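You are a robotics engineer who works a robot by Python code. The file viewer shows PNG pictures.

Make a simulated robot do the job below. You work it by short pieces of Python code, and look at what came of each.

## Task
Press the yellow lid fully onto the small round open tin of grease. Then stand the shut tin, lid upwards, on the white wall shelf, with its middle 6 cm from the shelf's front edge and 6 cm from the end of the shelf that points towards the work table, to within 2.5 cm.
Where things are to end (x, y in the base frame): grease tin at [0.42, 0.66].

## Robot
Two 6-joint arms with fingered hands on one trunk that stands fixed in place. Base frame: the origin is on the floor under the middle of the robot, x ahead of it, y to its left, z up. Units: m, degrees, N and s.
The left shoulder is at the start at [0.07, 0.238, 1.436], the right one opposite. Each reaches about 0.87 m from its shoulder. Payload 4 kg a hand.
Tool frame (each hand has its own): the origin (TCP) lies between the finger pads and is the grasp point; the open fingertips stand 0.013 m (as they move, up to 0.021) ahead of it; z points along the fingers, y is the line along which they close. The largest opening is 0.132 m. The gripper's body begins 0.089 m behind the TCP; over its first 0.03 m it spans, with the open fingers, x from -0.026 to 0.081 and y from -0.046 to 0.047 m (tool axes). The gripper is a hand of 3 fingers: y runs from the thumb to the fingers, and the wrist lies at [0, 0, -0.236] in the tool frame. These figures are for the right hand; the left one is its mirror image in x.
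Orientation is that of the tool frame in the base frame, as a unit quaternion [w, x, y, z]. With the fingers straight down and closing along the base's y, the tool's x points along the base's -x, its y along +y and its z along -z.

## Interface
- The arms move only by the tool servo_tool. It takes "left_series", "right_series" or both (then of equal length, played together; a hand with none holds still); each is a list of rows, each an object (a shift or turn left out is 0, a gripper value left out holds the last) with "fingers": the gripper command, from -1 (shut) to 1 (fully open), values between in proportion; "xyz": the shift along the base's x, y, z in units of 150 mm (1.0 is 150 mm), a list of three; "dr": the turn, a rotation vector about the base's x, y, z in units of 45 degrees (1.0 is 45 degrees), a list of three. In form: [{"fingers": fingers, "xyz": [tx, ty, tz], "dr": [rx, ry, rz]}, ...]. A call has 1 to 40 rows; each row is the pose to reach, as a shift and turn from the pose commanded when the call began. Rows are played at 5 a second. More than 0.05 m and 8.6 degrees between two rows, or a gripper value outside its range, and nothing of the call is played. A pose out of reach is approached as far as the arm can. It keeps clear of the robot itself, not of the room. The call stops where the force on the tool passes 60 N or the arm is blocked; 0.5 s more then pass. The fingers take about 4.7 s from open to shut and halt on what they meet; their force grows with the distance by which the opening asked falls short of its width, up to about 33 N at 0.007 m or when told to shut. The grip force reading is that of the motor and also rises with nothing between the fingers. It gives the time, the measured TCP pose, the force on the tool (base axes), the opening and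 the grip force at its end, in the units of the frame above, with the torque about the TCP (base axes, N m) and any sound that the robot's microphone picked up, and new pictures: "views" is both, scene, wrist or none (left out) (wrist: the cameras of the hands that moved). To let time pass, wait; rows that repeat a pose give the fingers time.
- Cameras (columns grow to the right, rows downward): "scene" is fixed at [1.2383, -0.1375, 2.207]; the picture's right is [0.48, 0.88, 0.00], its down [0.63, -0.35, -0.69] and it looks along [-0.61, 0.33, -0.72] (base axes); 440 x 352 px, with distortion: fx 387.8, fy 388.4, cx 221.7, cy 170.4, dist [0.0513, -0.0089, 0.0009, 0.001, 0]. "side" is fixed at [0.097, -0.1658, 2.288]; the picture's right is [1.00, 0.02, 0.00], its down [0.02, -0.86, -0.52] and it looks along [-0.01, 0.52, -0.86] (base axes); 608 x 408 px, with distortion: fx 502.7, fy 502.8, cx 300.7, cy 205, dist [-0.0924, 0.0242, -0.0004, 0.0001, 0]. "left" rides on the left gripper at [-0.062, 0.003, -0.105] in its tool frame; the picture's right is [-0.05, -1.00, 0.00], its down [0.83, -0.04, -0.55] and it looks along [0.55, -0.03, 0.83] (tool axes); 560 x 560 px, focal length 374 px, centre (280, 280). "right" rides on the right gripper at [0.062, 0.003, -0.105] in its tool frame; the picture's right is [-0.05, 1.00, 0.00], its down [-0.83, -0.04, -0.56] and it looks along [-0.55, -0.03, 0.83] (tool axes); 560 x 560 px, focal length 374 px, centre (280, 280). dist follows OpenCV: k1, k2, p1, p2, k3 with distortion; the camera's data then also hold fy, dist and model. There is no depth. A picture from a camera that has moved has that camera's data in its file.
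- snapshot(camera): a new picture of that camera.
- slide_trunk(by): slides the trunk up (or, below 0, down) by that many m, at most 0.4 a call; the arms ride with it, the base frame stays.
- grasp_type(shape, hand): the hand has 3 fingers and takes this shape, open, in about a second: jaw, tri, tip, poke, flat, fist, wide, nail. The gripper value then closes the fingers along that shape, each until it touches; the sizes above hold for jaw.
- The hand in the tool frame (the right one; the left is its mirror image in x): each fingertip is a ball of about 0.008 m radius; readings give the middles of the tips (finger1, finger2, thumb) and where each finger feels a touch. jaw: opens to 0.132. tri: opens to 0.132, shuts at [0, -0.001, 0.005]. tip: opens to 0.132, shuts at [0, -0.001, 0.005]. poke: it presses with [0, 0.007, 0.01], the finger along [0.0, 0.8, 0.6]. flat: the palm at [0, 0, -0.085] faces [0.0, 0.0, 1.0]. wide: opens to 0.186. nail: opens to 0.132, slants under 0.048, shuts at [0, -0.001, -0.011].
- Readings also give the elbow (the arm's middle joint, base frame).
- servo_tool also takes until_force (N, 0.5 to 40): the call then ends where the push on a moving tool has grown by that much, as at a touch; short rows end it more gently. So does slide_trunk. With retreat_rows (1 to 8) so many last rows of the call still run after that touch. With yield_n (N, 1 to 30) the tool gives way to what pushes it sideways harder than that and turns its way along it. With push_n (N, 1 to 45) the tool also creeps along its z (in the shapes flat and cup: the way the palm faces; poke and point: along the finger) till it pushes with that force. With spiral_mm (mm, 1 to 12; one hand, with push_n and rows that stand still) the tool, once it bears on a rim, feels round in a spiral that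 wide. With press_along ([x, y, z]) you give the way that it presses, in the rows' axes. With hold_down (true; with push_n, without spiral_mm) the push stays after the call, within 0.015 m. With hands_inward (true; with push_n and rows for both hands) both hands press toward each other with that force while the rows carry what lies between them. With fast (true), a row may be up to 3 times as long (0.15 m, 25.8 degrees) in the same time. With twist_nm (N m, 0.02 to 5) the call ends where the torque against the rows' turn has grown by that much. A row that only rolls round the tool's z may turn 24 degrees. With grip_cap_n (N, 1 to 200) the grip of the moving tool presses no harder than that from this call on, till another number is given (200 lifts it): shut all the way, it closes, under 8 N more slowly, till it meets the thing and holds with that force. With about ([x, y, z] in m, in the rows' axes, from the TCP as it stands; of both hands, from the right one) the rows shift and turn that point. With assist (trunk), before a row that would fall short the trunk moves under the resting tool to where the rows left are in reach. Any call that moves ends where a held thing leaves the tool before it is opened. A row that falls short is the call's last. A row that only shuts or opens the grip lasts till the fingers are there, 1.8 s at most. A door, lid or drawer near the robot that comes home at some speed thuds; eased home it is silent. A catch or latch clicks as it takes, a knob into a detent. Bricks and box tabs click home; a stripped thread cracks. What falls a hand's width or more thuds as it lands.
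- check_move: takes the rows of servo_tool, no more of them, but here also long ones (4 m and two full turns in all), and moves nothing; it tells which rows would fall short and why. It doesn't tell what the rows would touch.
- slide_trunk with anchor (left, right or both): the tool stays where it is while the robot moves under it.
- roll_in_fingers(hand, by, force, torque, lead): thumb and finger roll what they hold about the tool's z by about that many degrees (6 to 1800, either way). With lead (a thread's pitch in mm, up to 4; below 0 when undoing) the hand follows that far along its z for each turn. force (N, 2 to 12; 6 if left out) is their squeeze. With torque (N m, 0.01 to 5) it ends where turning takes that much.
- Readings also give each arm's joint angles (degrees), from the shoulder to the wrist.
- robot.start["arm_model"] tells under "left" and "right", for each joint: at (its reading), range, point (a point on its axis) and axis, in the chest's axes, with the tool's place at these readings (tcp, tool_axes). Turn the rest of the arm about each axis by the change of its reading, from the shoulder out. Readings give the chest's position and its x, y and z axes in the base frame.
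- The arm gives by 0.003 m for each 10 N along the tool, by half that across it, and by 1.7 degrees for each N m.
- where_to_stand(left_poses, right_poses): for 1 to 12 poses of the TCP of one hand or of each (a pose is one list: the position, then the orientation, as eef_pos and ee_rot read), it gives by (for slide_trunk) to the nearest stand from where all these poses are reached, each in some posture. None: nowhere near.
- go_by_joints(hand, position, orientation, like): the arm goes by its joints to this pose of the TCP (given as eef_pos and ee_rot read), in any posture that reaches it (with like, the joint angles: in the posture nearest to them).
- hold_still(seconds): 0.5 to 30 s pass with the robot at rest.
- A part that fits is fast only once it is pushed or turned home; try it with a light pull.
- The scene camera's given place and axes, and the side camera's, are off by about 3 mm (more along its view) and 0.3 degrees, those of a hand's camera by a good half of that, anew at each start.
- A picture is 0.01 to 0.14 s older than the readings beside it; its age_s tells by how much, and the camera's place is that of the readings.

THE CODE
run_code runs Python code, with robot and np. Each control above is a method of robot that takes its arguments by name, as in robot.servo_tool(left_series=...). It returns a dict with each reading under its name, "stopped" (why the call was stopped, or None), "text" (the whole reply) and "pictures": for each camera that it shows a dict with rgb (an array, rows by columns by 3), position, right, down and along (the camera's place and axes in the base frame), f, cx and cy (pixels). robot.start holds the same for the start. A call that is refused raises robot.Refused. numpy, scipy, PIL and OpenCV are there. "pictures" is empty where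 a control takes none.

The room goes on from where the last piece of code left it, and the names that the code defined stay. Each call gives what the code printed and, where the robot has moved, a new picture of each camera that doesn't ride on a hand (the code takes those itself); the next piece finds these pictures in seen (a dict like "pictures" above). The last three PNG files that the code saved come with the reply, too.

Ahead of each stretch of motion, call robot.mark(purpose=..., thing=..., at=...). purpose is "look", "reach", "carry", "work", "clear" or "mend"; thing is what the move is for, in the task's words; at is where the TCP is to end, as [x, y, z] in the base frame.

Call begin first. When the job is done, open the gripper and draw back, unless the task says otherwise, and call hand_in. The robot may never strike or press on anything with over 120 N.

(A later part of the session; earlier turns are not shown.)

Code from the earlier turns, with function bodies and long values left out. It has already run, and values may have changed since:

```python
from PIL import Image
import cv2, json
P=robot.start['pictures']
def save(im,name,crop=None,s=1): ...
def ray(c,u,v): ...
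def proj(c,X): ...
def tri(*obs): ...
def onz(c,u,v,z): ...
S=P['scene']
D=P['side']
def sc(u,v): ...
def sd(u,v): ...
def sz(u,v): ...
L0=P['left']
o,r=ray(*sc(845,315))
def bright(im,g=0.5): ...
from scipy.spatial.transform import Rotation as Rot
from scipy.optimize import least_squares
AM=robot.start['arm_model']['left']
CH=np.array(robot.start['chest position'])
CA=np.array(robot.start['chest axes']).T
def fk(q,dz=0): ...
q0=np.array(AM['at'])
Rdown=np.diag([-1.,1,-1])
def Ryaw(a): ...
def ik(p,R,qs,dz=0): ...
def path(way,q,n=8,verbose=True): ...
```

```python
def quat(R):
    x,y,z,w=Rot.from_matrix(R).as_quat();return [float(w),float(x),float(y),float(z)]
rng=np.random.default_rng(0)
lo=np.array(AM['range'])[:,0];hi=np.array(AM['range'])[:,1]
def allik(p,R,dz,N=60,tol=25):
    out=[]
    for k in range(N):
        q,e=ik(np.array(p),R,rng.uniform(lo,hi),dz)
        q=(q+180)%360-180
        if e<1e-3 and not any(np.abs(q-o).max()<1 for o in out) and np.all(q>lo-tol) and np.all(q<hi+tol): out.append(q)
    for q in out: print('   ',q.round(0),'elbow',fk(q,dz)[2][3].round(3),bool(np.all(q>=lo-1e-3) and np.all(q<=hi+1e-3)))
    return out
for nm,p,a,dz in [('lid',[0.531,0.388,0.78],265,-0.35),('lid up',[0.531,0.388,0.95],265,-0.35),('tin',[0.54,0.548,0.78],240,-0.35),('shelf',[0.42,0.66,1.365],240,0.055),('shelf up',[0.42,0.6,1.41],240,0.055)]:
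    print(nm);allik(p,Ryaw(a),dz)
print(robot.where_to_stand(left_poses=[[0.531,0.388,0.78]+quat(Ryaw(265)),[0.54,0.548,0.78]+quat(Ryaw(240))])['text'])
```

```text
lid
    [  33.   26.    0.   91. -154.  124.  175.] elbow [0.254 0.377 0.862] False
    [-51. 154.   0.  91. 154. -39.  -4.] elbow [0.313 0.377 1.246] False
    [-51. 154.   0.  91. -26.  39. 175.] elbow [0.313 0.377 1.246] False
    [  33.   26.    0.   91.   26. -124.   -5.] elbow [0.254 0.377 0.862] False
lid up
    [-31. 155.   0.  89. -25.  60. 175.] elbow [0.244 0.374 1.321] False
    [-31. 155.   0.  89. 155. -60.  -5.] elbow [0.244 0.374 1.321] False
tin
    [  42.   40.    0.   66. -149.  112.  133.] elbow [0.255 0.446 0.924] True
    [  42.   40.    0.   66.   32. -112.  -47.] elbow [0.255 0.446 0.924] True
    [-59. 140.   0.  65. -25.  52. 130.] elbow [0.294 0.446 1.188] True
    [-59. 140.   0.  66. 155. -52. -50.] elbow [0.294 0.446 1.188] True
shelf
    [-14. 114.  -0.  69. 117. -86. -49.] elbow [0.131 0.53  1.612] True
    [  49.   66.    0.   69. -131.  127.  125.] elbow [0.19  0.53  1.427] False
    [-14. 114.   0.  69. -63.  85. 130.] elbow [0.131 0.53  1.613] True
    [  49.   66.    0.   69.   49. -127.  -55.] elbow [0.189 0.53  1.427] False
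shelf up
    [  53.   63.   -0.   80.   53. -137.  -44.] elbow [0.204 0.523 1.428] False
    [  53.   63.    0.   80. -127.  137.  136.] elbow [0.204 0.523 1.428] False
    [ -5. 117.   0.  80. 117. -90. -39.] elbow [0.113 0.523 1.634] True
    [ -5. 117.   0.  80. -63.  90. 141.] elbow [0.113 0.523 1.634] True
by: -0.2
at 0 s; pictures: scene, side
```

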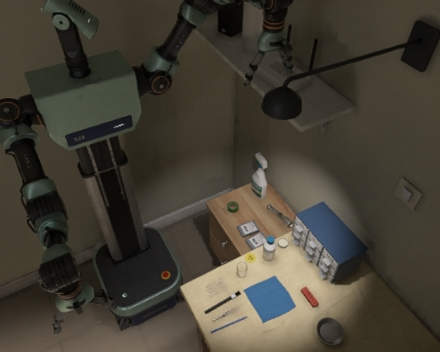

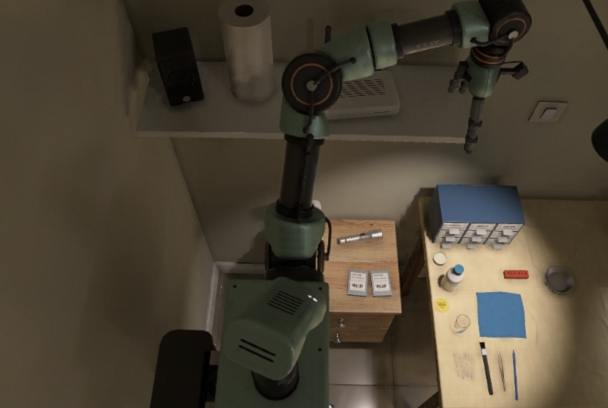

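```python
def boxd(X,lo_,hi_):
    X=np.atleast_2d(X);return np.linalg.norm(np.maximum(0,np.maximum(np.array(lo_)-X,X-np.array(hi_))),axis=1)
SH=([-0.34,0.597,1.328],[0.48,0.83,1.355])
def cyl(c,a,r,h,n=16):
    a=a/np.linalg.norm(a);u=np.cross(a,[.3,.5,.8]);u/=np.linalg.norm(u);v=np.cross(a,u)
    return np.array([c+a*k+r*(np.cos(t)*u+np.sin(t)*v) for k in np.linspace(-h,h,5) for t in np.linspace(0,2*np.pi,n,endpoint=False)])
def clear(q,dz):
    p,R,pt=fk(q,dz);s,e,w=pt[1],pt[3],pt[5]
    ax=np.cross(e-s,w-e)
    de=boxd(cyl(e,ax,0.05,0.055),*SH).min()
    df=(boxd(np.linspace(pt[4],w,10),*SH)-0.05).min()
    dw=boxd(w,*SH)[0]-0.07
    H=np.array([[x,y,z] for x in(-.028,.028) for y in (-.07,.07) for z in (-.14,-.07,0.013)]+[[-.085,y,z] for y in(-.02,.02) for z in (-.13,-.09)])
    dh=boxd(H@R.T+p,*SH).min()
    return np.array([de,df,dw,dh]).round(3)
def Rt(a,tilt=0,az=0):   # fingers lean towards azimuth az
    ax=np.array([np.sin(np.radians(az)),-np.cos(np.radians(az)),0])
    return Rot.from_rotvec(ax*np.radians(tilt)).as_matrix()@Ryaw(a)
qd=np.array([30,28,0,85,-152,110,165.])
for dz in (-0.2,-0.23,-0.25,-0.27):
    print(dz)
    for p,a in [([0.531,0.388,0.783],255),([0.531,0.388,0.82],255),([0.46,0.43,0.82],250),([0.46,0.5,0.82],245),([0.54,0.548,0.82],240),([0.54,0.548,0.783],240)]:
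        print('  ',p,ik(np.array(p),Ryaw(a),qd,dz)[0].round(1))
def jline(qa,qb,dz,n=12):
    pa=fk(qa,dz)[0];pb=fk(qb,dz)[0]
    for s in np.linspace(0,1,n+1):
        q=qa*(1-s)+qb*s;p,R,pt=fk(q,dz)
        t=np.clip((p-pa)@(pb-pa)/((pb-pa)@(pb-pa)),0,1)
        print(q.round(0),'tcp',p.round(3),'z',R[:,2].round(2),'el',pt[3].round(2),'dev',np.linalg.norm(p-pa-t*(pb-pa)).round(2),clear(q,dz))
dz=-0.26
qa,e=ik(np.array([0.32,0.41,1.42]),Rt(110,5,0),np.array([15,135,0,110,-45,110,20.]),0);print(qa,e)
qb,e=ik(np.array([0.50,0.39,0.93]),Rt(252,22,0),qd,dz);print(qb,e)
jline(qa,qb,dz)
```

```text
-0.2
   [0.531, 0.388, 0.783] [  23.9   21.3    0.    78.3 -160.1  103.   160.7]
   [0.531, 0.388, 0.82] [  25.3   22.7    0.    82.7 -158.4  108.6  162. ]
   [0.46, 0.43, 0.82] [  11.3   37.3    0.    95.9 -141.9  105.9  163.7]
   [0.46, 0.5, 0.82] [  12.    45.5   -0.    86.8 -134.9   99.8  152.7]
   [0.54, 0.548, 0.82] [  36.2   36.3   -0.    55.3 -151.2   96.6  130.2]
   [0.54, 0.548, 0.783] [  36.4   34.4    0.    49.1 -153.    90.8  128.3]
-0.23
   [0.531, 0.388, 0.783] [  25.    22.4   -0.    82.  -158.7  107.5  161.8]
   [0.531, 0.388, 0.82] [  27.    23.7    0.    85.6 -157.1  113.   163.1]
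   [0.46, 0.43, 0.82] [  12.9   39.5   -0.    98.7 -138.8  109.5  165.9]
   [0.46, 0.5, 0.82] [  13.1   48.2    0.    89.7 -131.9  102.9  154.8]
   [0.54, 0.548, 0.82] [  36.8   37.7    0.    59.2 -150.1  101.   131.4]
   [0.54, 0.548, 0.783] [  36.1   36.     0.    54.3 -151.5   95.6  129.9]
-0.25
   [0.531, 0.388, 0.783] [  26.    23.1    0.    84.  -157.9  110.5  162.5]
   [0.531, 0.388, 0.82] [  28.3   24.3   -0.    87.2 -156.3  115.8  163.7]
   [0.46, 0.43, 0.82] [  14.2   41.     0.   100.3 -136.8  111.8  167.2]
   [0.46, 0.5, 0.82] [  14.1   49.9    0.    91.3 -129.9  104.9  156. ]
   [0.54, 0.548, 0.82] [  37.6   38.5    0.    61.3 -149.5  103.7  132. ]
   [0.54, 0.548, 0.783] [  36.4   36.9   -0.    57.1 -150.7   98.6  130.7]
-0.27
   [0.531, 0.388, 0.783] [  27.2   23.8   -0.    85.9 -157.   113.4  163.2]
   [0.531, 0.388, 0.82] [  29.8   24.9    0.    88.6 -155.5  118.6  164.3]
   [0.46, 0.43, 0.82] [  15.7   42.3    0.   101.6 -134.8  114.2  168.5]
   [0.46, 0.5, 0.82] [  15.3   51.4    0.    92.6 -128.   107.   157.2]
   [0.54, 0.548, 0.82] [  38.7   39.3    0.    63.  -149.   106.4  132.6]
   [0.54, 0.548, 0.783] [  36.9   37.8    0.    59.5 -150.   101.4  131.5]
[ 35.2602996  105.06115826   0.         122.02215059 -61.2578748  107.95761857  52.57015616] 9.904576959161977e-08
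[  15.88215853   51.84530013    0.          118.96698774 -126.99891123  101.79265808  184.89149075] 4.7042559780352894e-08
[ 35. 105.   0. 122. -61. 108.  53.] tcp [0.32 0.41 1.16] z [ 0.09  0.   -1.  ] el [0.05 0.55 1.26] dev 0.0 [0.019 0.028 0.121 0.108]
[ 34. 101.   0. 122. -67. 107.  64.] tcp [0.341 0.415 1.143] z [ 0.12  0.   -0.99] el [0.06 0.55 1.24] dev 0.01 [0.024 0.029 0.114 0.115]
[ 32.  96.   0. 122. -72. 107.  75.] tcp [0.361 0.418 1.126] z [ 0.15  0.   -0.99] el [0.08 0.56 1.22] dev 0.02 [0.039 0.037 0.109 0.126]
[ 30.  92.   0. 121. -78. 106.  86.] tcp [0.381 0.42  1.108] z [ 0.17  0.   -0.98] el [0.09 0.56 1.2 ] dev 0.02 [0.06  0.051 0.107 0.13 ]
[ 29.  87.   0. 121. -83. 106.  97.] tcp [0.399 0.421 1.09 ] z [ 0.2  -0.   -0.98] el [0.1  0.56 1.18] dev 0.03 [0.083 0.069 0.106 0.142]
[ 27.  83.   0. 121. -89. 105. 108.] tcp [0.417 0.42  1.071] z [ 0.23 -0.   -0.97] el [0.12 0.56 1.16] dev 0.03 [0.106 0.087 0.108 0.16 ]
[ 26.  78.   0. 120. -94. 105. 119.] tcp [0.433 0.418 1.051] z [ 0.26 -0.01 -0.97] el [0.13 0.55 1.13] dev 0.03 [0.131 0.106 0.113 0.173]
[  24.   74.    0.  120. -100.  104.  130.] tcp [0.448 0.416 1.032] z [ 0.28 -0.01 -0.96] el [0.13 0.55 1.11] dev 0.03 [0.156 0.125 0.122 0.191]
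[  22.   70.    0.  120. -105.  104.  141.] tcp [0.462 0.412 1.012] z [ 0.3  -0.01 -0.95] el [0.14 0.54 1.08] dev 0.03 [0.181 0.145 0.134 0.213]
[  21.   65.    0.  120. -111.  103.  152.] tcp [0.474 0.408 0.991] z [ 0.33 -0.01 -0.95] el [0.15 0.53 1.06] dev 0.02 [0.206 0.165 0.149 0.239]
[  19.   61.    0.  119. -116.  103.  163.] tcp [0.484 0.402 0.971] z [ 0.34 -0.01 -0.94] el [0.15 0.52 1.04] dev 0.02 [0.231 0.184 0.165 0.268]
[  17.   56.    0.  119. -122.  102.  174.] tcp [0.493 0.397 0.95 ] z [ 0.36 -0.01 -0.93] el [0.15 0.5  1.02] dev 0.01 [0.256 0.204 0.184 0.299]
[  16.   52.    0.  119. -127.  102.  185.] tcp [0.5  0.39 0.93] z [ 0.37  0.   -0.93] el [0.15 0.49 0.99] dev 0.0 [0.28  0.224 0.204 0.316]
at 0 s; pictures: none, as the robot has not moved
```

```python
def ony(c,u,v,y):
    o,r=ray(c,u,v);return o+r*(y-o[1])/r[1]
print(ony(D,330+100/5,674/5,0.599),ony(D,330+100/5,703/5,0.599))
dz=-0.265
qa,e=ik(np.array([0.33,0.40,1.48]),Rt(110,8,0),np.array([15,135,0,110,-45,110,20.]),0);print(qa.round(1),e)
print([clear(qa,d) for d in np.linspace(0,dz,6)])
qb,e=ik(np.array([0.51,0.385,0.95]),Rt(242,17,10),qd,dz);print(qb.round(1),e)
jline(qa,qb,dz,16)
for t in (18,20,22,25):
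  for az in (0,20,40):
    print(t,az,ik(np.array([0.51,0.385,0.94]),Rt(242,t,az),qd,dz)[0].round(1))
```

```text
[0.19710598 0.599      1.35244716] [0.1989242  0.599      1.33042213]
[ 27.4 131.1   0.  114.7 -45.3  92.4  38.4] 1.0445151117936166e-08
[array([0.234, 0.297, 0.34 , 0.19 ]), array([0.187, 0.248, 0.294, 0.161]), array([0.142, 0.201, 0.251, 0.147]), array([0.102, 0.158, 0.211, 0.123]), array([0.067, 0.12 , 0.176, 0.11 ]), array([0.045, 0.091, 0.148, 0.11 ])]
[  28.1   38.4   -0.   114.3 -138.7  120.5  167. ] 5.248712902490644e-08
[ 27. 131.   0. 115. -45.  92.  38.] tcp [0.33  0.4   1.215] z [ 0.14  0.   -0.99] el [0.   0.48 1.37] dev 0.0 [0.045 0.091 0.148 0.11 ]
[ 27. 125.   0. 115. -51.  94.  46.] tcp [0.339 0.416 1.2  ] z [ 0.14  0.01 -0.99] el [0.01 0.5  1.35] dev 0.02 [0.025 0.066 0.13  0.097]
[ 28. 120.  -0. 115. -57.  96.  54.] tcp [0.349 0.43  1.185] z [ 0.15  0.02 -0.99] el [0.02 0.52 1.33] dev 0.03 [0.021 0.044 0.113 0.089]
[ 28. 114.  -0. 115. -63.  98.  63.] tcp [0.361 0.442 1.168] z [ 0.16  0.03 -0.99] el [0.04 0.53 1.3 ] dev 0.04 [0.023 0.03  0.098 0.088]
[ 28. 108.  -0. 115. -69.  99.  71.] tcp [0.373 0.452 1.151] z [ 0.18  0.04 -0.98] el [0.05 0.54 1.27] dev 0.06 [0.022 0.019 0.086 0.086]
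[ 28. 102.  -0. 115. -75. 101.  79.] tcp [0.386 0.46  1.133] z [ 0.19  0.05 -0.98] el [0.07 0.55 1.25] dev 0.06 [0.022 0.021 0.078 0.087]
[ 28.  96.  -0. 115. -80. 103.  87.] tcp [0.4   0.465 1.115] z [ 0.21  0.05 -0.98] el [0.08 0.56 1.22] dev 0.07 [0.044 0.035 0.074 0.096]
[ 28.  91.  -0. 115. -86. 105.  95.] tcp [0.413 0.468 1.096] z [ 0.22  0.06 -0.97] el [0.1  0.56 1.19] dev 0.07 [0.073 0.052 0.073 0.111]
[ 28.  85.  -0. 115. -92. 106. 103.] tcp [0.427 0.468 1.078] z [ 0.24  0.06 -0.97] el [0.11 0.56 1.16] dev 0.08 [0.101 0.07  0.075 0.125]
[ 28.  79.  -0. 114. -98. 108. 111.] tcp [0.44  0.465 1.06 ] z [ 0.25  0.06 -0.97] el [0.13 0.55 1.13] dev 0.07 [0.13  0.088 0.082 0.141]
[  28.   73.   -0.  114. -104.  110.  119.] tcp [0.453 0.461 1.042] z [ 0.26  0.06 -0.96] el [0.14 0.54 1.1 ] dev 0.07 [0.159 0.106 0.092 0.159]
[  28.   67.   -0.  114. -110.  112.  127.] tcp [0.465 0.454 1.025] z [ 0.27  0.07 -0.96] el [0.15 0.53 1.08] dev 0.06 [0.188 0.124 0.106 0.179]
[  28.   62.   -0.  114. -115.  113.  135.] tcp [0.477 0.444 1.008] z [ 0.28  0.07 -0.96] el [0.17 0.52 1.05] dev 0.06 [0.216 0.142 0.122 0.201]
[  28.   56.   -0.  114. -121.  115.  143.] tcp [0.487 0.432 0.992] z [ 0.29  0.06 -0.96] el [0.18 0.5  1.03] dev 0.05 [0.244 0.16  0.14  0.225]
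[  28.   50.   -0.  114. -127.  117.  151.] tcp [0.496 0.419 0.977] z [ 0.29  0.06 -0.96] el [0.19 0.48 1.  ] dev 0.03 [0.271 0.18  0.16  0.249]
[  28.   44.   -0.  114. -133.  119.  159.] tcp [0.504 0.403 0.963] z [ 0.29  0.06 -0.96] el [0.2  0.46 0.98] dev 0.02 [0.298 0.2   0.18  0.275]
[  28.   38.   -0.  114. -139.  120.  167.] tcp [0.51  0.385 0.95 ] z [ 0.29  0.05 -0.96] el [0.22 0.44 0.96] dev 0.0 [0.324 0.221 0.201 0.302]
18 0 [  24.8   42.6    0.   114.3 -132.5  114.2  169.8]
18 20 [  26.8   35.2   -0.   115.4 -145.9  121.5  164.2]
18 40 [  29.5   27.3    0.   114.  -161.   128.2  155.3]
20 0 [  22.9   44.8   -0.   116.  -131.1  110.9  171.3]
20 20 [  25.4   36.1   -0.   117.1 -145.9  119.6  165. ]
20 40 [  28.5   26.9    0.   115.6 -162.9  127.3  154.9]
22 0 [  20.9   47.2    0.   117.5 -129.9  107.3  172.8]
22 20 [  23.9   37.    -0.   118.8 -146.1  117.7  165.8]
22 40 [  27.4   26.5   -0.   117.1 -164.9  126.3  154.3]
25 0 [  17.6   51.1   -0.   119.8 -128.1  101.4  175.2]
25 20 [  21.5   38.4   -0.   121.2 -146.6  114.6  167.2]
25 40 [  25.7   25.7    0.   119.3 -168.   124.6  153.5]
at 0 s; pictures: none, as the robot has not moved
```

```python
from scipy.spatial.transform import Slerp
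from scipy.interpolate import CubicSpline, PchipInterpolator
def Rq(q): return Rot.from_quat([q[1],q[2],q[3],q[0]]).as_matrix()
last=robot.start
CP=np.array(last['left_eef_pos']);CR=Rq(last['left_ee_rot'])
def show(r):
    global last;last=r
    print('\n'.join(l for l in r['text'].split('\n') if not l.startswith('right') and not l.startswith('chest axes')));print('stopped',r['stopped'])
def sync():
    global CP,CR
    CP=np.array(last['left_eef_pos']);CR=Rq(last['left_ee_rot'])
def rows(poses,g=None):
    out=[]
    for i,(p,R) in enumerate(poses):
        d={'xyz':((np.array(p)-CP)/0.15).tolist(),'dr':(Rot.from_matrix(R@CR.T).as_rotvec(degrees=True)/45).tolist()}
        if g is not None: d['fingers']=float(g[i] if np.ndim(g) else g)
        out.append(d)
    return out
def ease(n,k=0.25):
    t=(np.arange(n)+.5)/n;v=np.minimum(1,np.minimum(t,1-t)/k);return np.cumsum(v)/v.sum()
def line(p,R,n):
    sl=Slerp([0,1],Rot.from_matrix([CR,R]))
    return [(CP+(np.array(p)-CP)*s,sl(min(s,1)).as_matrix()) for s in ease(n)]
def go(poses,g=None,**kw):
    global CP,CR
    r=robot.servo_tool(left_series=rows(poses,g),**kw);show(r)
    CP=np.array(poses[-1][0],float);CR=poses[-1][1]
    if r['stopped']: sync()
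    return r
pb=np.array([0.51,0.385,0.905]);Rb=Rt(240,20,-3)
qb,e=ik(pb,Rb,qd,-0.30);print(qb.round(1),e)
jline(qa,qb,-0.30,10)
ps=line([0.33,0.40,1.48],Rt(110,8,0),18)
c=robot.check_move(left_series=rows(ps));print(c['text'])
robot.mark(purpose='reach',thing='yellow lid',at=[0.531,0.388,0.783])
r=go(ps)
qn=np.array(r['left_joint angles']);d0=r['chest position'][2]-CH[2]
cl=np.array([clear(qn,d) for d in np.linspace(d0,-0.30,16)]);print(cl.min(0))
if cl.min()>0.03 and not r['stopped']:
    show(robot.slide_trunk(by=-0.30-d0));sync()
```

```text
[  22.7   45.9   -0.   115.6 -129.2  109.7  169.8] 1.0662032638679756e-06
[ 27. 131.   0. 115. -45.  92.  38.] tcp [0.33 0.4  1.18] z [ 0.14  0.   -0.99] el [0.   0.48 1.34] dev 0.0 [0.044 0.081 0.136 0.112]
[ 27. 123.  -0. 115. -54.  94.  52.] tcp [0.347 0.421 1.155] z [ 0.15  0.01 -0.99] el [0.02 0.51 1.3 ] dev 0.02 [0.037 0.052 0.111 0.105]
[ 26. 114.  -0. 115. -62.  96.  65.] tcp [0.365 0.437 1.129] z [ 0.17  0.01 -0.99] el [0.04 0.53 1.27] dev 0.04 [0.038 0.033 0.093 0.109]
[ 26. 106.  -0. 115. -71.  98.  78.] tcp [0.385 0.448 1.1  ] z [ 0.19  0.02 -0.98] el [0.06 0.55 1.23] dev 0.05 [0.04  0.038 0.083 0.116]
[ 26.  97.  -0. 115. -79.  99.  91.] tcp [0.406 0.453 1.071] z [ 0.21  0.02 -0.98] el [0.08 0.56 1.18] dev 0.06 [0.076 0.064 0.079 0.138]
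[ 25.  88.  -0. 115. -87. 101. 104.] tcp [0.427 0.454 1.041] z [ 0.24  0.01 -0.97] el [0.1  0.56 1.14] dev 0.06 [0.119 0.091 0.087 0.162]
[ 25.  80.  -0. 115. -96. 103. 117.] tcp [0.447 0.45  1.011] z [ 0.27  0.01 -0.96] el [0.12 0.55 1.1 ] dev 0.06 [0.163 0.12  0.104 0.191]
[  24.   71.   -0.  115. -104.  105.  130.] tcp [0.466 0.44  0.983] z [ 0.29  0.   -0.96] el [0.14 0.54 1.06] dev 0.05 [0.208 0.148 0.128 0.225]
[  24.   63.   -0.  115. -112.  106.  144.] tcp [0.483 0.426 0.955] z [ 0.31 -0.   -0.95] el [0.16 0.52 1.02] dev 0.04 [0.251 0.176 0.156 0.262]
[  23.   54.   -0.  115. -121.  108.  157.] tcp [0.498 0.407 0.929] z [ 0.33 -0.01 -0.94] el [0.17 0.5  0.98] dev 0.02 [0.293 0.207 0.187 0.302]
[  23.   46.   -0.  116. -129.  110.  170.] tcp [0.51  0.385 0.905] z [ 0.34 -0.02 -0.94] el [0.18 0.47 0.94] dev 0.0 [0.334 0.239 0.219 0.343]
every row is in reach
left fingertips at the last pose, as now bent (base frame): [[0.256, 0.385, 1.465], [0.264, 0.363, 1.467], [0.398, 0.425, 1.486]]
time_s: 4.6
left_eef_pos: [0.3271, 0.4006, 1.4806]
left_ee_rot: [-0.041, 0.817, -0.573, 0.055]
left_wrist_force: [-0.4, 0.1, 0.4]
left_wrist_torque: [-0.01, -0.01, -0.04]
left_finger_gap: 0.132
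left_grip_force: 0.0
left_shape: jaw
left_fingertips: [[-0.0117, 0.0735, 0.005], [0.0125, 0.0741, 0.0056], [0.0, -0.0753, 0.0042]]
left_joint angles: [28.4, 131.3, 0.0, 115.2, -45.0, 93.0, 38.4]
left_elbow: [-0.0029, 0.479, 1.6363]
left joints allow a turn about the tool's z of: [210.0, -130.0]
trunk travel left (down, up): [-0.882, 0.058]
chest position: [0.0041, 0.0011, 1.437]
stopped None
[0.045 0.082 0.139 0.112]
time_s: 8.8
left_eef_pos: [0.3276, 0.4006, 1.1801]
left_ee_rot: [-0.039, 0.818, -0.572, 0.055]
left_wrist_force: [0.1, 0.5, -0.6]
left_wrist_torque: [0.06, -0.02, 0.0]
left_finger_gap: 0.132
left_grip_force: 0.0
left_shape: jaw
left_fingertips: [[-0.0117, 0.0735, 0.005], [0.0125, 0.0741, 0.0056], [0.0, -0.0753, 0.0042]]
left_joint angles: [28.2, 131.5, 0.0, 115.0, -44.8, 93.0, 38.6]
left_elbow: [-0.0038, 0.4762, 1.3375]
trunk travel left (down, up): [-0.581, 0.359]
chest position: [0.0026, 0.0018, 1.1351]
stopped None
at 9 s; pictures: scene, side
```

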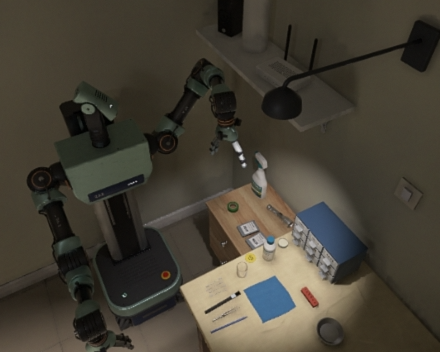

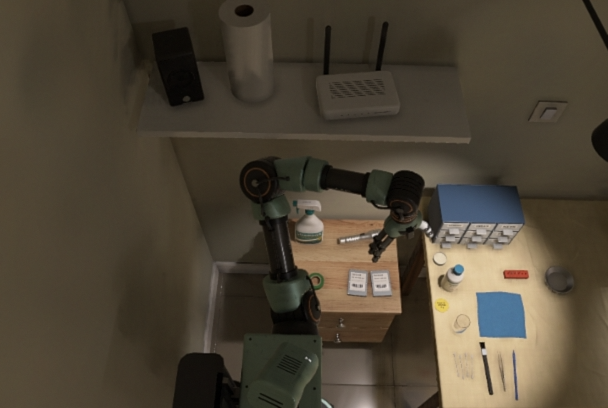

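```python
seen1=dict(seen)
V0=robot.snapshot(camera='left')['pictures']['left']
Rb=Rt(234,20,-3)
qb,e=ik(pb,Rb,qd,-0.30);print(qb.round(1))
r=robot.go_by_joints(hand='left',position=pb.tolist(),orientation=quat(Rb),like=qb.round(2).tolist());show(r);CP=pb.copy();CR=Rb
V1=robot.snapshot(camera='left')['pictures']['left']
save(V1['rgb'],'a.png',None,2);save(V0['rgb'],'b.png',None,2)
```

```text
[  22.7   45.9    0.   115.6 -129.2  109.7  163.8]
time_s: 13.1
left_eef_pos: [0.5089, 0.3839, 0.9059]
left_ee_rot: [0.084, 0.878, 0.447, 0.15]
left_wrist_force: [0.6, 0.4, 0.3]
left_wrist_torque: [0.0, 0.01, 0.0]
left_finger_gap: 0.132
left_grip_force: 0.1
left_shape: jaw
left_fingertips: [[-0.0117, 0.0735, 0.005], [0.0125, 0.0741, 0.0056], [0.0, -0.0753, 0.0042]]
left_joint angles: [22.8, 46.2, 0.0, 116.4, -128.9, 110.2, 164.4]
left_elbow: [0.1814, 0.4684, 0.9429]
trunk travel left (down, up): [-0.581, 0.359]
chest position: [0.0029, 0.0005, 1.1337]
stopped None
at 13 s; pictures: scene, side, a.png, b.png
```

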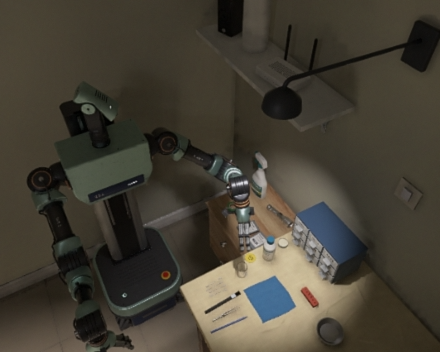

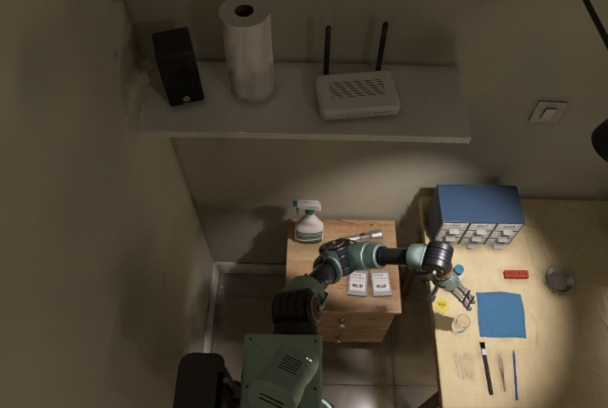

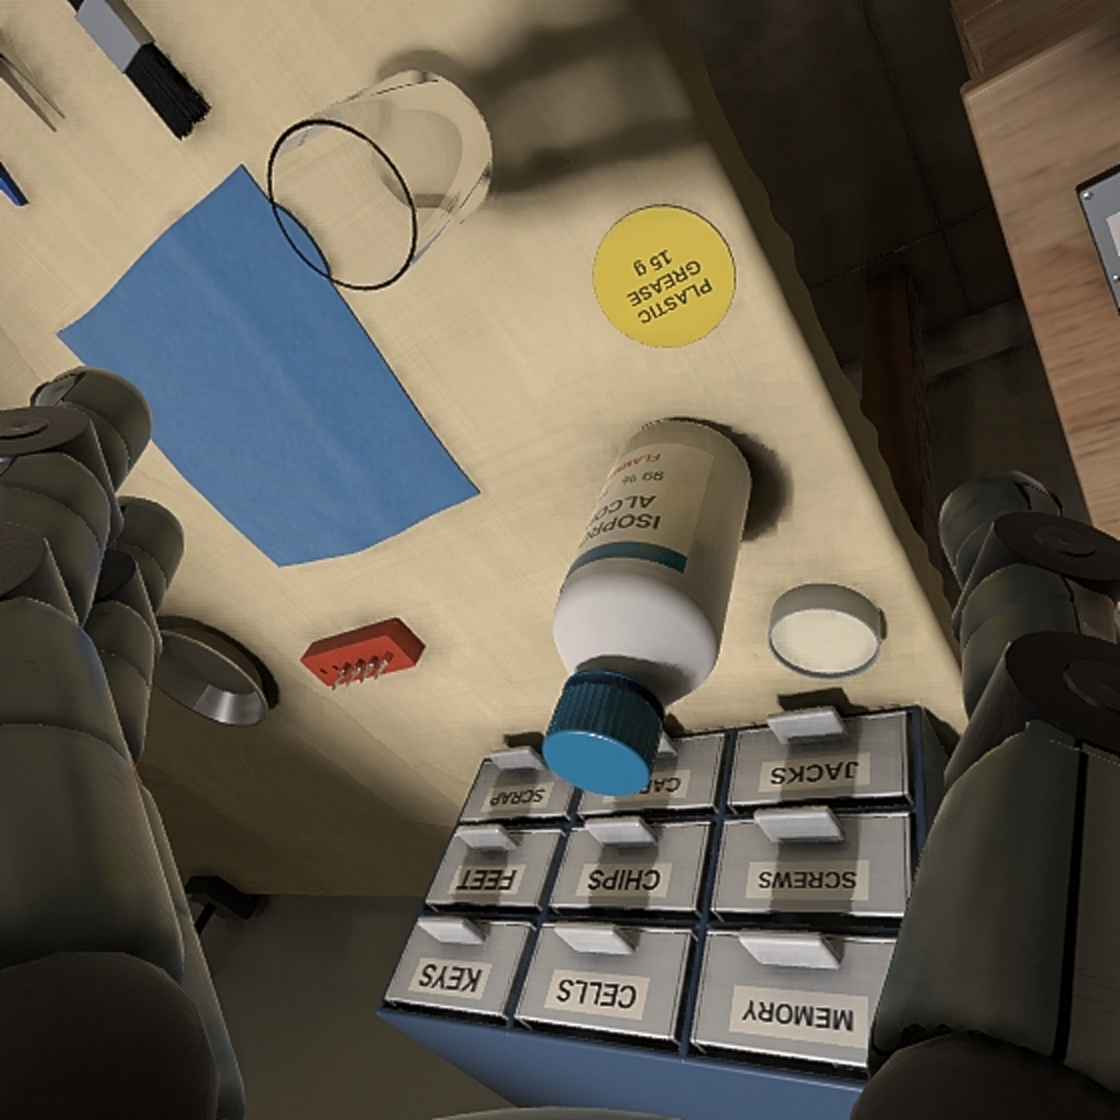

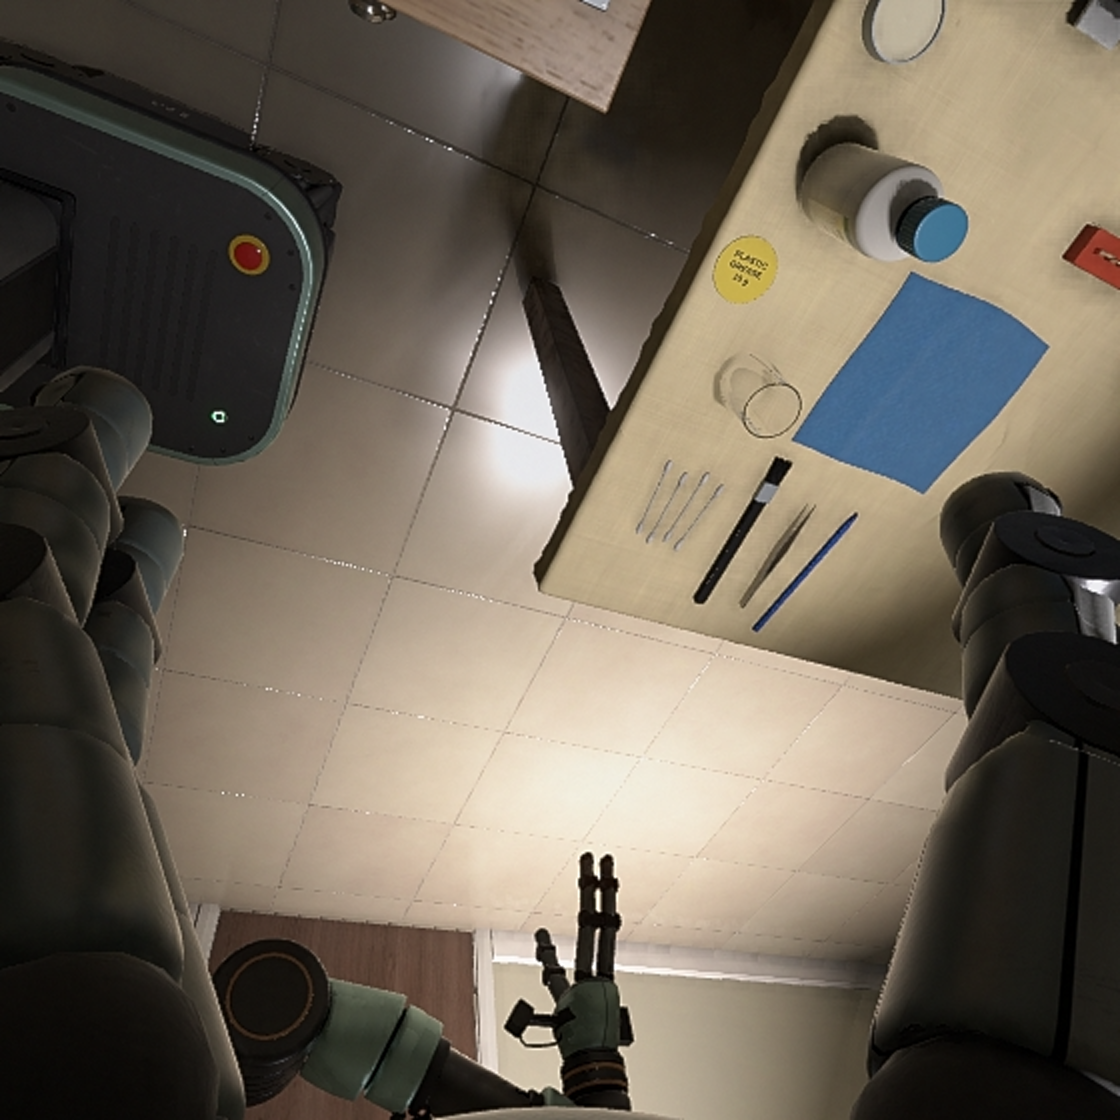

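```python
save(V1['rgb'],'a.png',(285,90,385,190),10);save(V1['rgb'],'b.png',(363,275,463,375),10);save(V0['rgb'],'c.png',(335,0,495,160),7)
def h(V,u,v): return (V,(u+.5)/2-.5,(v+.5)/2-.5)
print('lid',tri(h(V1,664.5,277),h(V0,746,269)))
print('tin',tri(h(V1,824,640),h(V0,908,21)))
print('cap',tri(h(V1,596,761),h(V0,941,232)))
print('glass',tri(h(V1,342,205),h(V0,772,410)))
print('cloth',tri(h(V1,243,165),h(V0,793,440)),tri(h(V1,480,492),h(V0,912,272)),tri(h(V1,59,333),h(V0,923,492)),tri(h(V1,279,566),h(V0,1048,346)))
print(V1['position'],V0['position'])
```

```text
lid (array([0.5302, 0.397 , 0.7567]), [0.0, 0.0])
tin (array([0.5385, 0.5551, 0.7734]), [0.0003, 0.0003])
cap (array([0.5592, 0.467 , 0.8899]), [0.0006, 0.0006])
glass (array([0.5761, 0.3259, 0.8119]), [0.0008, 0.0008])
cloth (array([0.6378, 0.2957, 0.7619]), [0.0003, 0.0003]) (array([0.645 , 0.4409, 0.7622]), [0.0004, 0.0004]) (array([0.7787, 0.2931, 0.765 ]), [0.0008, 0.0008]) (array([0.7879, 0.4364, 0.7646]), [0.001, 0.001])
[0.4412 0.3335 0.994 ] [0.289  0.456  1.2814]
at 13 s; pictures: a.png, b.png, c.png
```

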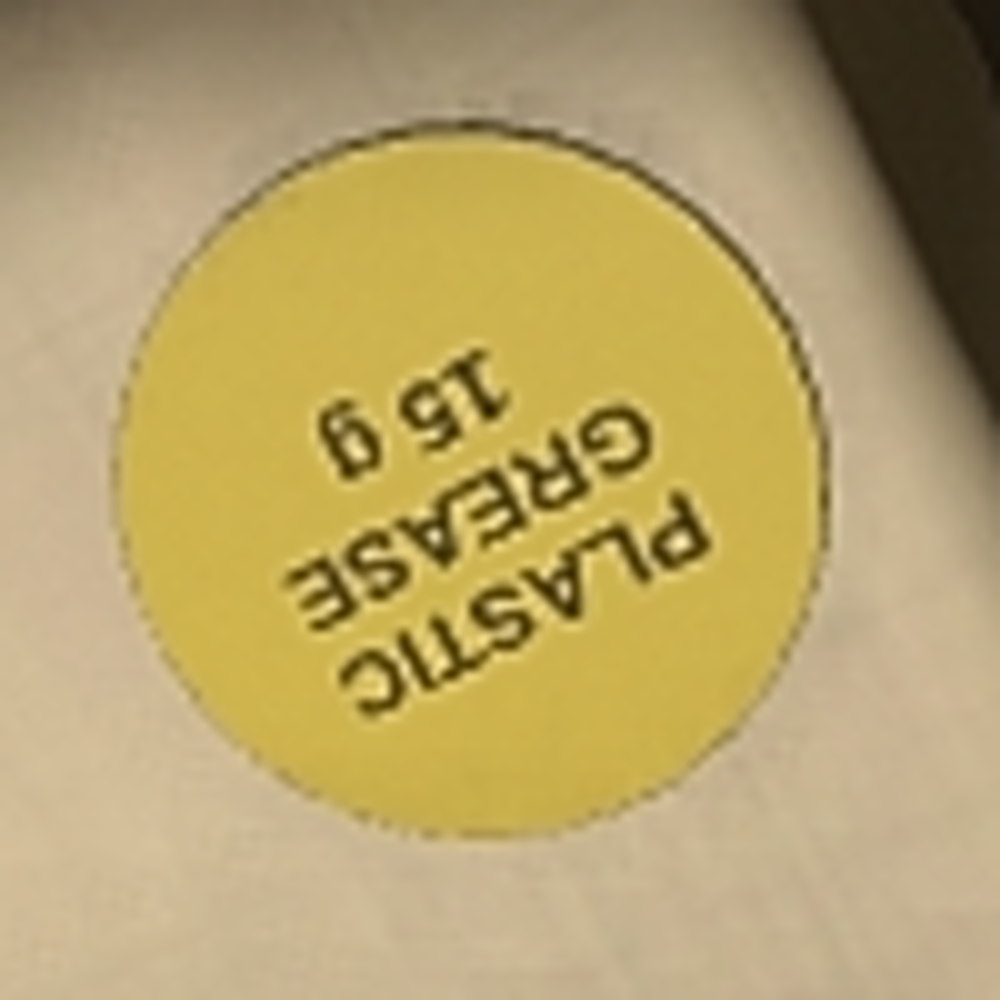

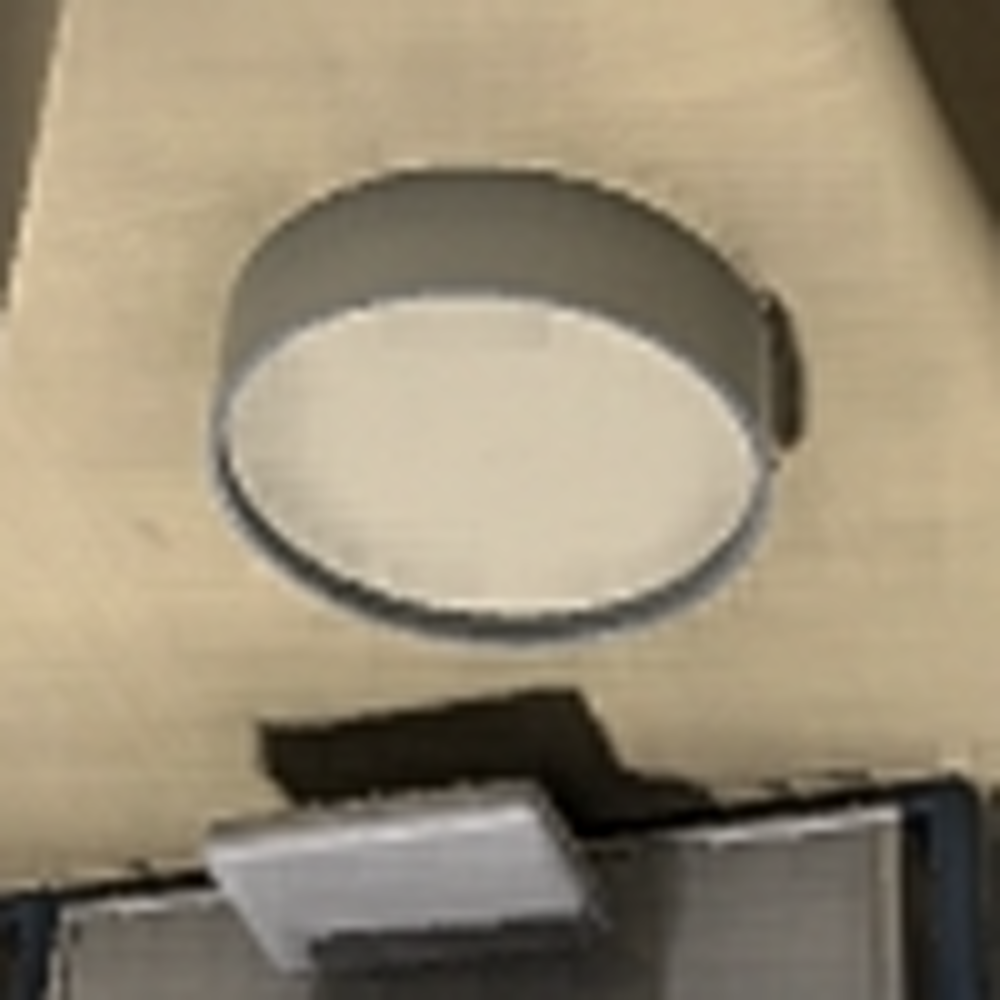

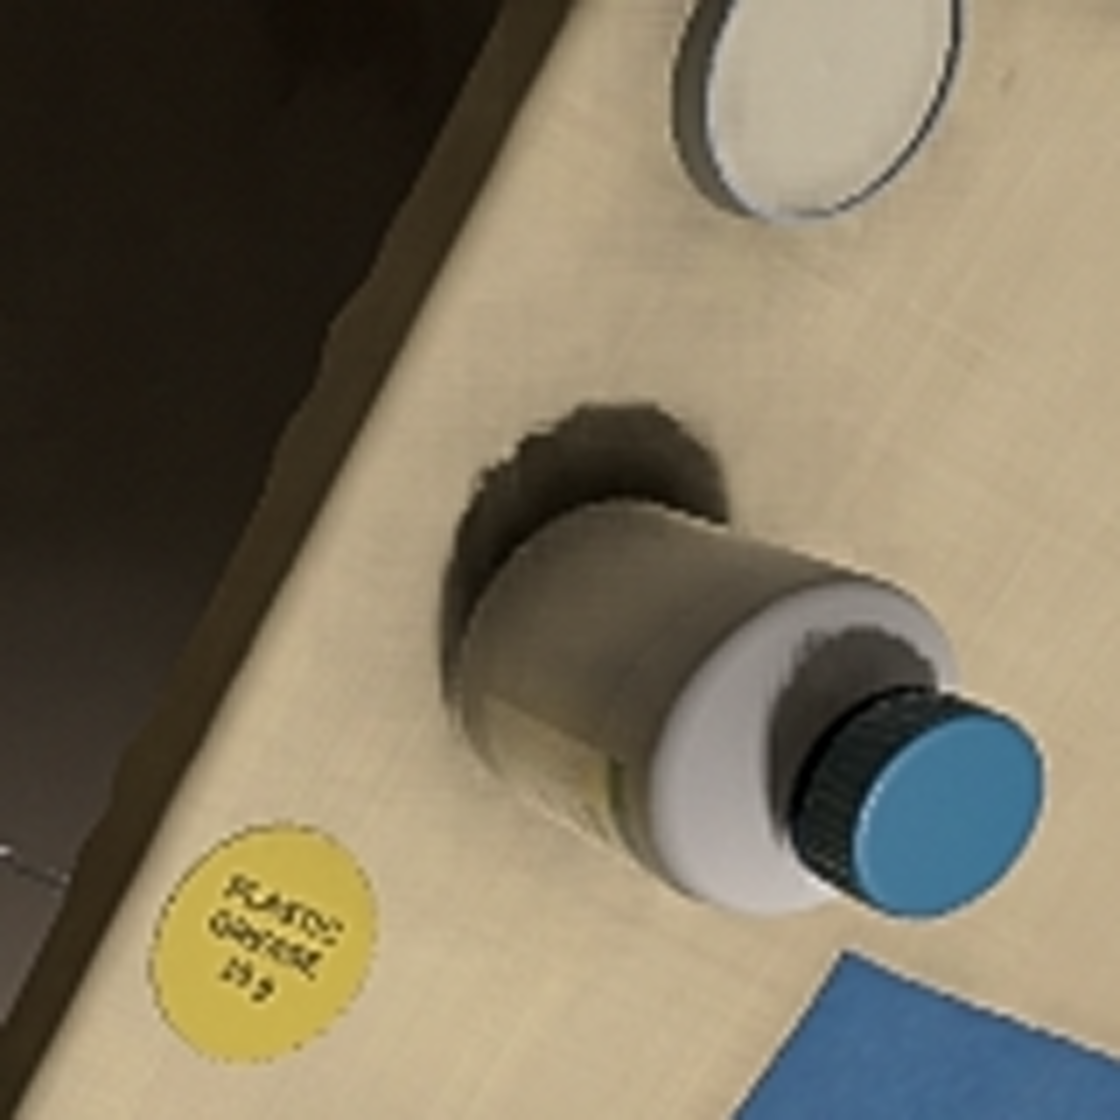

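```python
from scipy.ndimage import map_coordinates
def ortho(V,c,z,half=0.035,n=1000):
    g=np.linspace(-half,half,n);X,Y=np.meshgrid(g,-g)
    Pw=np.stack([X.ravel()+c[0],Y.ravel()+c[1],np.full(n*n,z)],1)-V['position']
    d=Pw@V['along'];u=V['f']*(Pw@V['right'])/d+V['cx'];v=V['f']*(Pw@V['down'])/d+V['cy']
    return cv2.remap(V['rgb'],u.reshape(n,n).astype(np.float32),v.reshape(n,n).astype(np.float32),cv2.INTER_CUBIC)
def circfit(XY):
    A=np.c_[2*XY,np.ones(len(XY))];s=np.linalg.lstsq(A,(XY**2).sum(1),rcond=None)[0]
    r=np.sqrt(s[2]+s[0]**2+s[1]**2);return s[:2],r,np.linalg.norm(XY-s[:2],axis=1)-r
def yedge(V,c,z,r0=0.019,r1=0.028,n=36,angs=None):
    im=V['rgb'].astype(float);B=im[...,2]
    out=[]
    for t in (np.linspace(0,2*np.pi,n,endpoint=False) if angs is None else np.radians(angs)):
        rr=np.linspace(r0,r1,91);Pw=np.c_[c[0]+rr*np.cos(t),c[1]+rr*np.sin(t),np.full(91,z)]
        uv=proj(V,Pw);b=map_coordinates(B,[uv[:,1],uv[:,0]],order=1)
        th=(np.median(b[:15])+np.median(b[-15:]))/2
        i=np.where((b[:-1]<th)&(b[1:]>=th))[0]
        if len(i): out.append(Pw[i[-1],:2])
    return np.array(out)
for V in (V1,V0):
    E=yedge(V,(0.529,0.396),0.76);c,r_,res=circfit(E);print(c,r_,(res*1000).round(1))
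def z10(u,v,x0,y0,s=10): return x0+(u+.5)/s-.5,y0+(v+.5)/s-.5
rim=[(212,440),(250,355),(330,308),(460,284),(580,300),(700,362),(773,470),(745,550),(660,618),(520,650),(380,622),(260,543)]
E=np.array([onz(V1,*z10(u,v,363,275),0.775)[:2] for u,v in rim]);print(circfit(E))
ct,rt,_=circfit(E)
for z in (0.756,0.758,0.76,0.762):
    E=np.array([onz(V1,*z10(u,v,363,275),z)[:2] for u,v in [(240,280),(320,198),(480,168),(620,192),(730,270)]]);print(z,np.linalg.norm(E-ct,axis=1))
Image.fromarray(ortho(V1,(0.529,0.396),0.76)).save('a.png')
Image.fromarray(ortho(V0,(0.529,0.396),0.76)).save('b.png')
```

```text
[0.53018144 0.39671045] 0.02320412222326999 [ 0.   0.1  0.   0.2 -0.1 -0.  -0.  -0.1 -0.1  0.   0.  -0.1  0.  -0.  -0.  -0.1  0.1 -0.1  0.1 -0.   0.1  0.1  0.1  0.1  0.2  0.1 -0.1  0.  -0.2 -0.1 -0.1 -0.3 -0.1  0.2 -0.   0.2]
[0.52822014 0.39646438] 0.023127514853107125 [ 0.6  0.4 -0.   0.1  0.1 -0.5 -0.2 -0.3 -0.6 -0.2  0.1  0.3 -0.2  0.6 -0.1 -0.1  0.2  0.1 -0.   0.1  0.   0.5 -0.1  0.  -0.1 -0.3 -0.2 -0.4  0.1 -0.2 -0.  -0.3  0.5 -0.1 -0.1  0.5]
(array([0.53896338, 0.55552649]), np.float64(0.021711749959146247), array([-0.000059  ,  0.00016174, -0.00002283,  0.00012854,  0.00014563, -0.00016449,  0.00014667, -0.0004289 , -0.00015322,  0.00067087,  0.00006571, -0.00051474]))
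0.756 [0.02115732 0.01858196 0.01642354 0.01724231 0.01922947]
0.758 [0.02115244 0.01974831 0.0183109  0.01886779 0.01987212]
0.76 [0.02134341 0.02103041 0.02020095 0.02054349 0.02068655]
0.762 [0.02172507 0.02240838 0.02209299 0.02225807 0.0216534 ]
at 13 s; pictures: a.png, b.png
```

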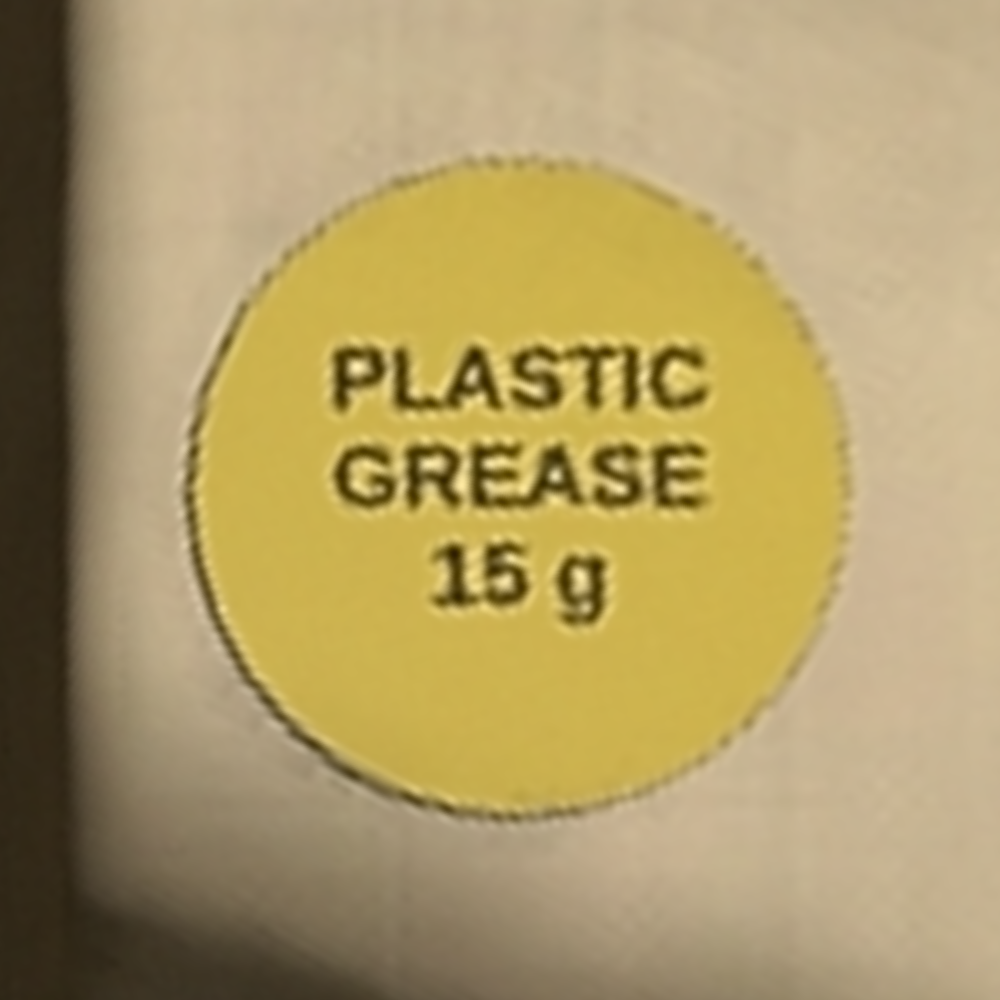

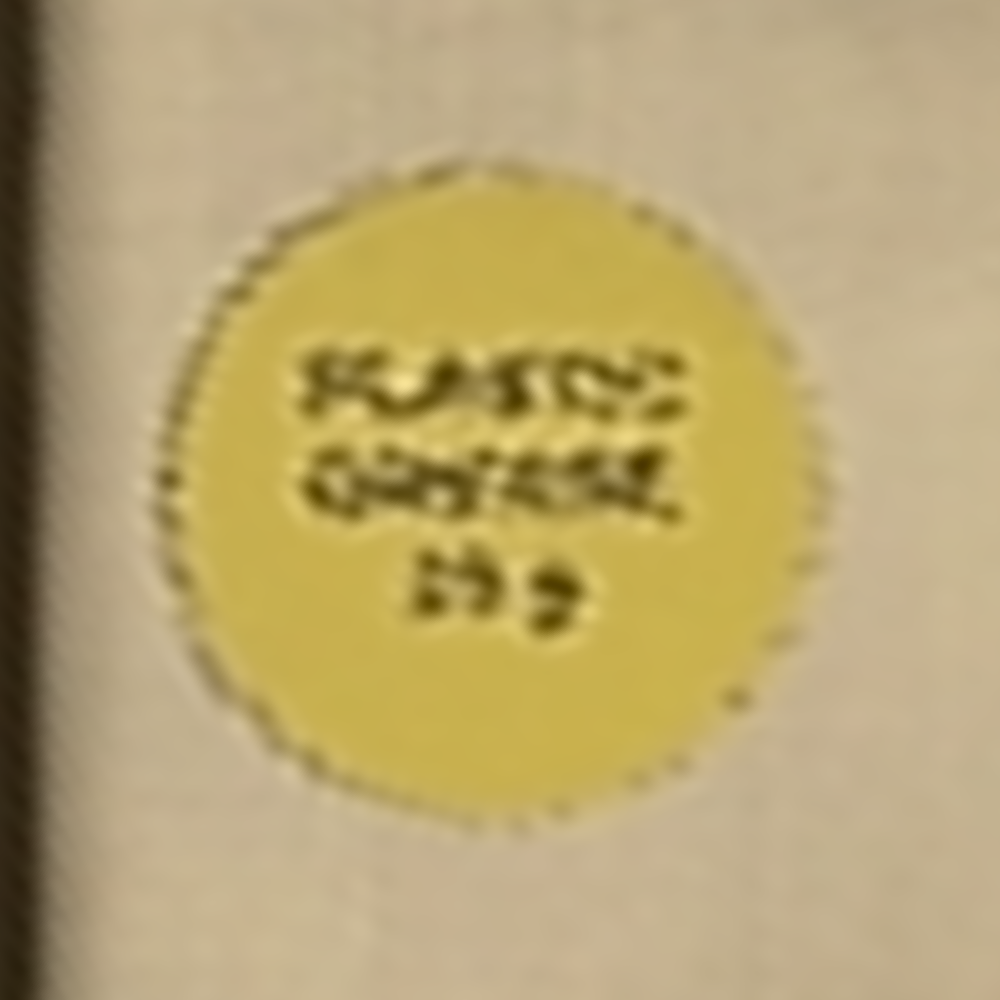

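```python
robot.mark(purpose='reach',thing='yellow lid',at=[0.530,0.397,0.76])
show(robot.slide_trunk(by=0.085,anchor='left'))
show(robot.grasp_type(shape='nail',hand='left'))
ps=line([0.529,0.396,0.815],Ryaw(255),16)
c=robot.check_move(left_series=rows(ps));print(c['text'])
G=lambda gap:2*gap/0.132-1
if 'every row is in reach' in c['text']:
    r=go(ps,G(0.048),views='wrist');V2=r['pictures']['left'];save(V2['rgb'],'a.png',None,2)
```

```text
time_s: 15.0
left_eef_pos: [0.5098, 0.3856, 0.904]
left_ee_rot: [0.084, 0.878, 0.447, 0.15]
left_wrist_force: [0.2, -0.3, 0.7]
left_wrist_torque: [-0.03, -0.01, 0.01]
left_finger_gap: 0.132
left_grip_force: 0.1
left_shape: jaw
left_fingertips: [[-0.0117, 0.0735, 0.005], [0.0125, 0.0741, 0.0056], [0.0, -0.0753, 0.0042]]
left_joint angles: [11.7, 42.9, 0.0, 113.8, -136.2, 99.0, 160.4]
left_elbow: [0.1466, 0.4576, 0.9955]
trunk travel left (down, up): [-0.666, 0.274]
chest position: [0.0039, 0.0004, 1.2203]
stopped None
time_s: 15.9
left_eef_pos: [0.51, 0.386, 0.9047]
left_ee_rot: [0.084, 0.878, 0.447, 0.15]
left_wrist_force: [0.1, -0.3, 1.1]
left_wrist_torque: [-0.02, 0.0, -0.02]
left_finger_gap: 0.132
left_grip_force: 0.0
left_shape: nail
left_fingertips: [[-0.0117, 0.0735, 0.005], [0.0125, 0.0741, 0.0056], [0.0, -0.0753, 0.0042]]
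left_joint angles: [11.7, 43.0, 0.0, 113.9, -136.1, 99.0, 160.5]
left_elbow: [0.1459, 0.4558, 0.9981]
trunk travel left (down, up): [-0.666, 0.274]
chest position: [0.0038, 0.0005, 1.2203]
stopped None
every row is in reach
left fingertips at the last pose, as now bent (base frame): [[0.597, 0.365, 0.81], [0.604, 0.388, 0.81], [0.457, 0.415, 0.811]]
time_s: 19.5
left_eef_pos: [0.5298, 0.3972, 0.8158]
left_ee_rot: [0.002, 0.793, 0.61, -0.001]
left_wrist_force: [-0.6, -0.1, -0.2]
left_wrist_torque: [-0.03, 0.02, -0.04]
left_finger_gap: 0.0487
left_grip_force: 0.0
left_shape: nail
left_fingertips: [[-0.012, 0.0325, -0.0111], [0.012, 0.0324, -0.0106], [0.0005, -0.0327, -0.0114]]
left_joint angles: [25.2, 24.8, 0.0, 84.8, -155.9, 110.3, 162.9]
left_elbow: [0.2219, 0.371, 0.9694]
left joints allow a turn about the tool's z of: [330.0, -10.0]
trunk travel left (down, up): [-0.666, 0.274]
chest position: [0.0042, 0.0003, 1.2203]
stopped None
at 20 s; pictures: scene, side, a.png
```

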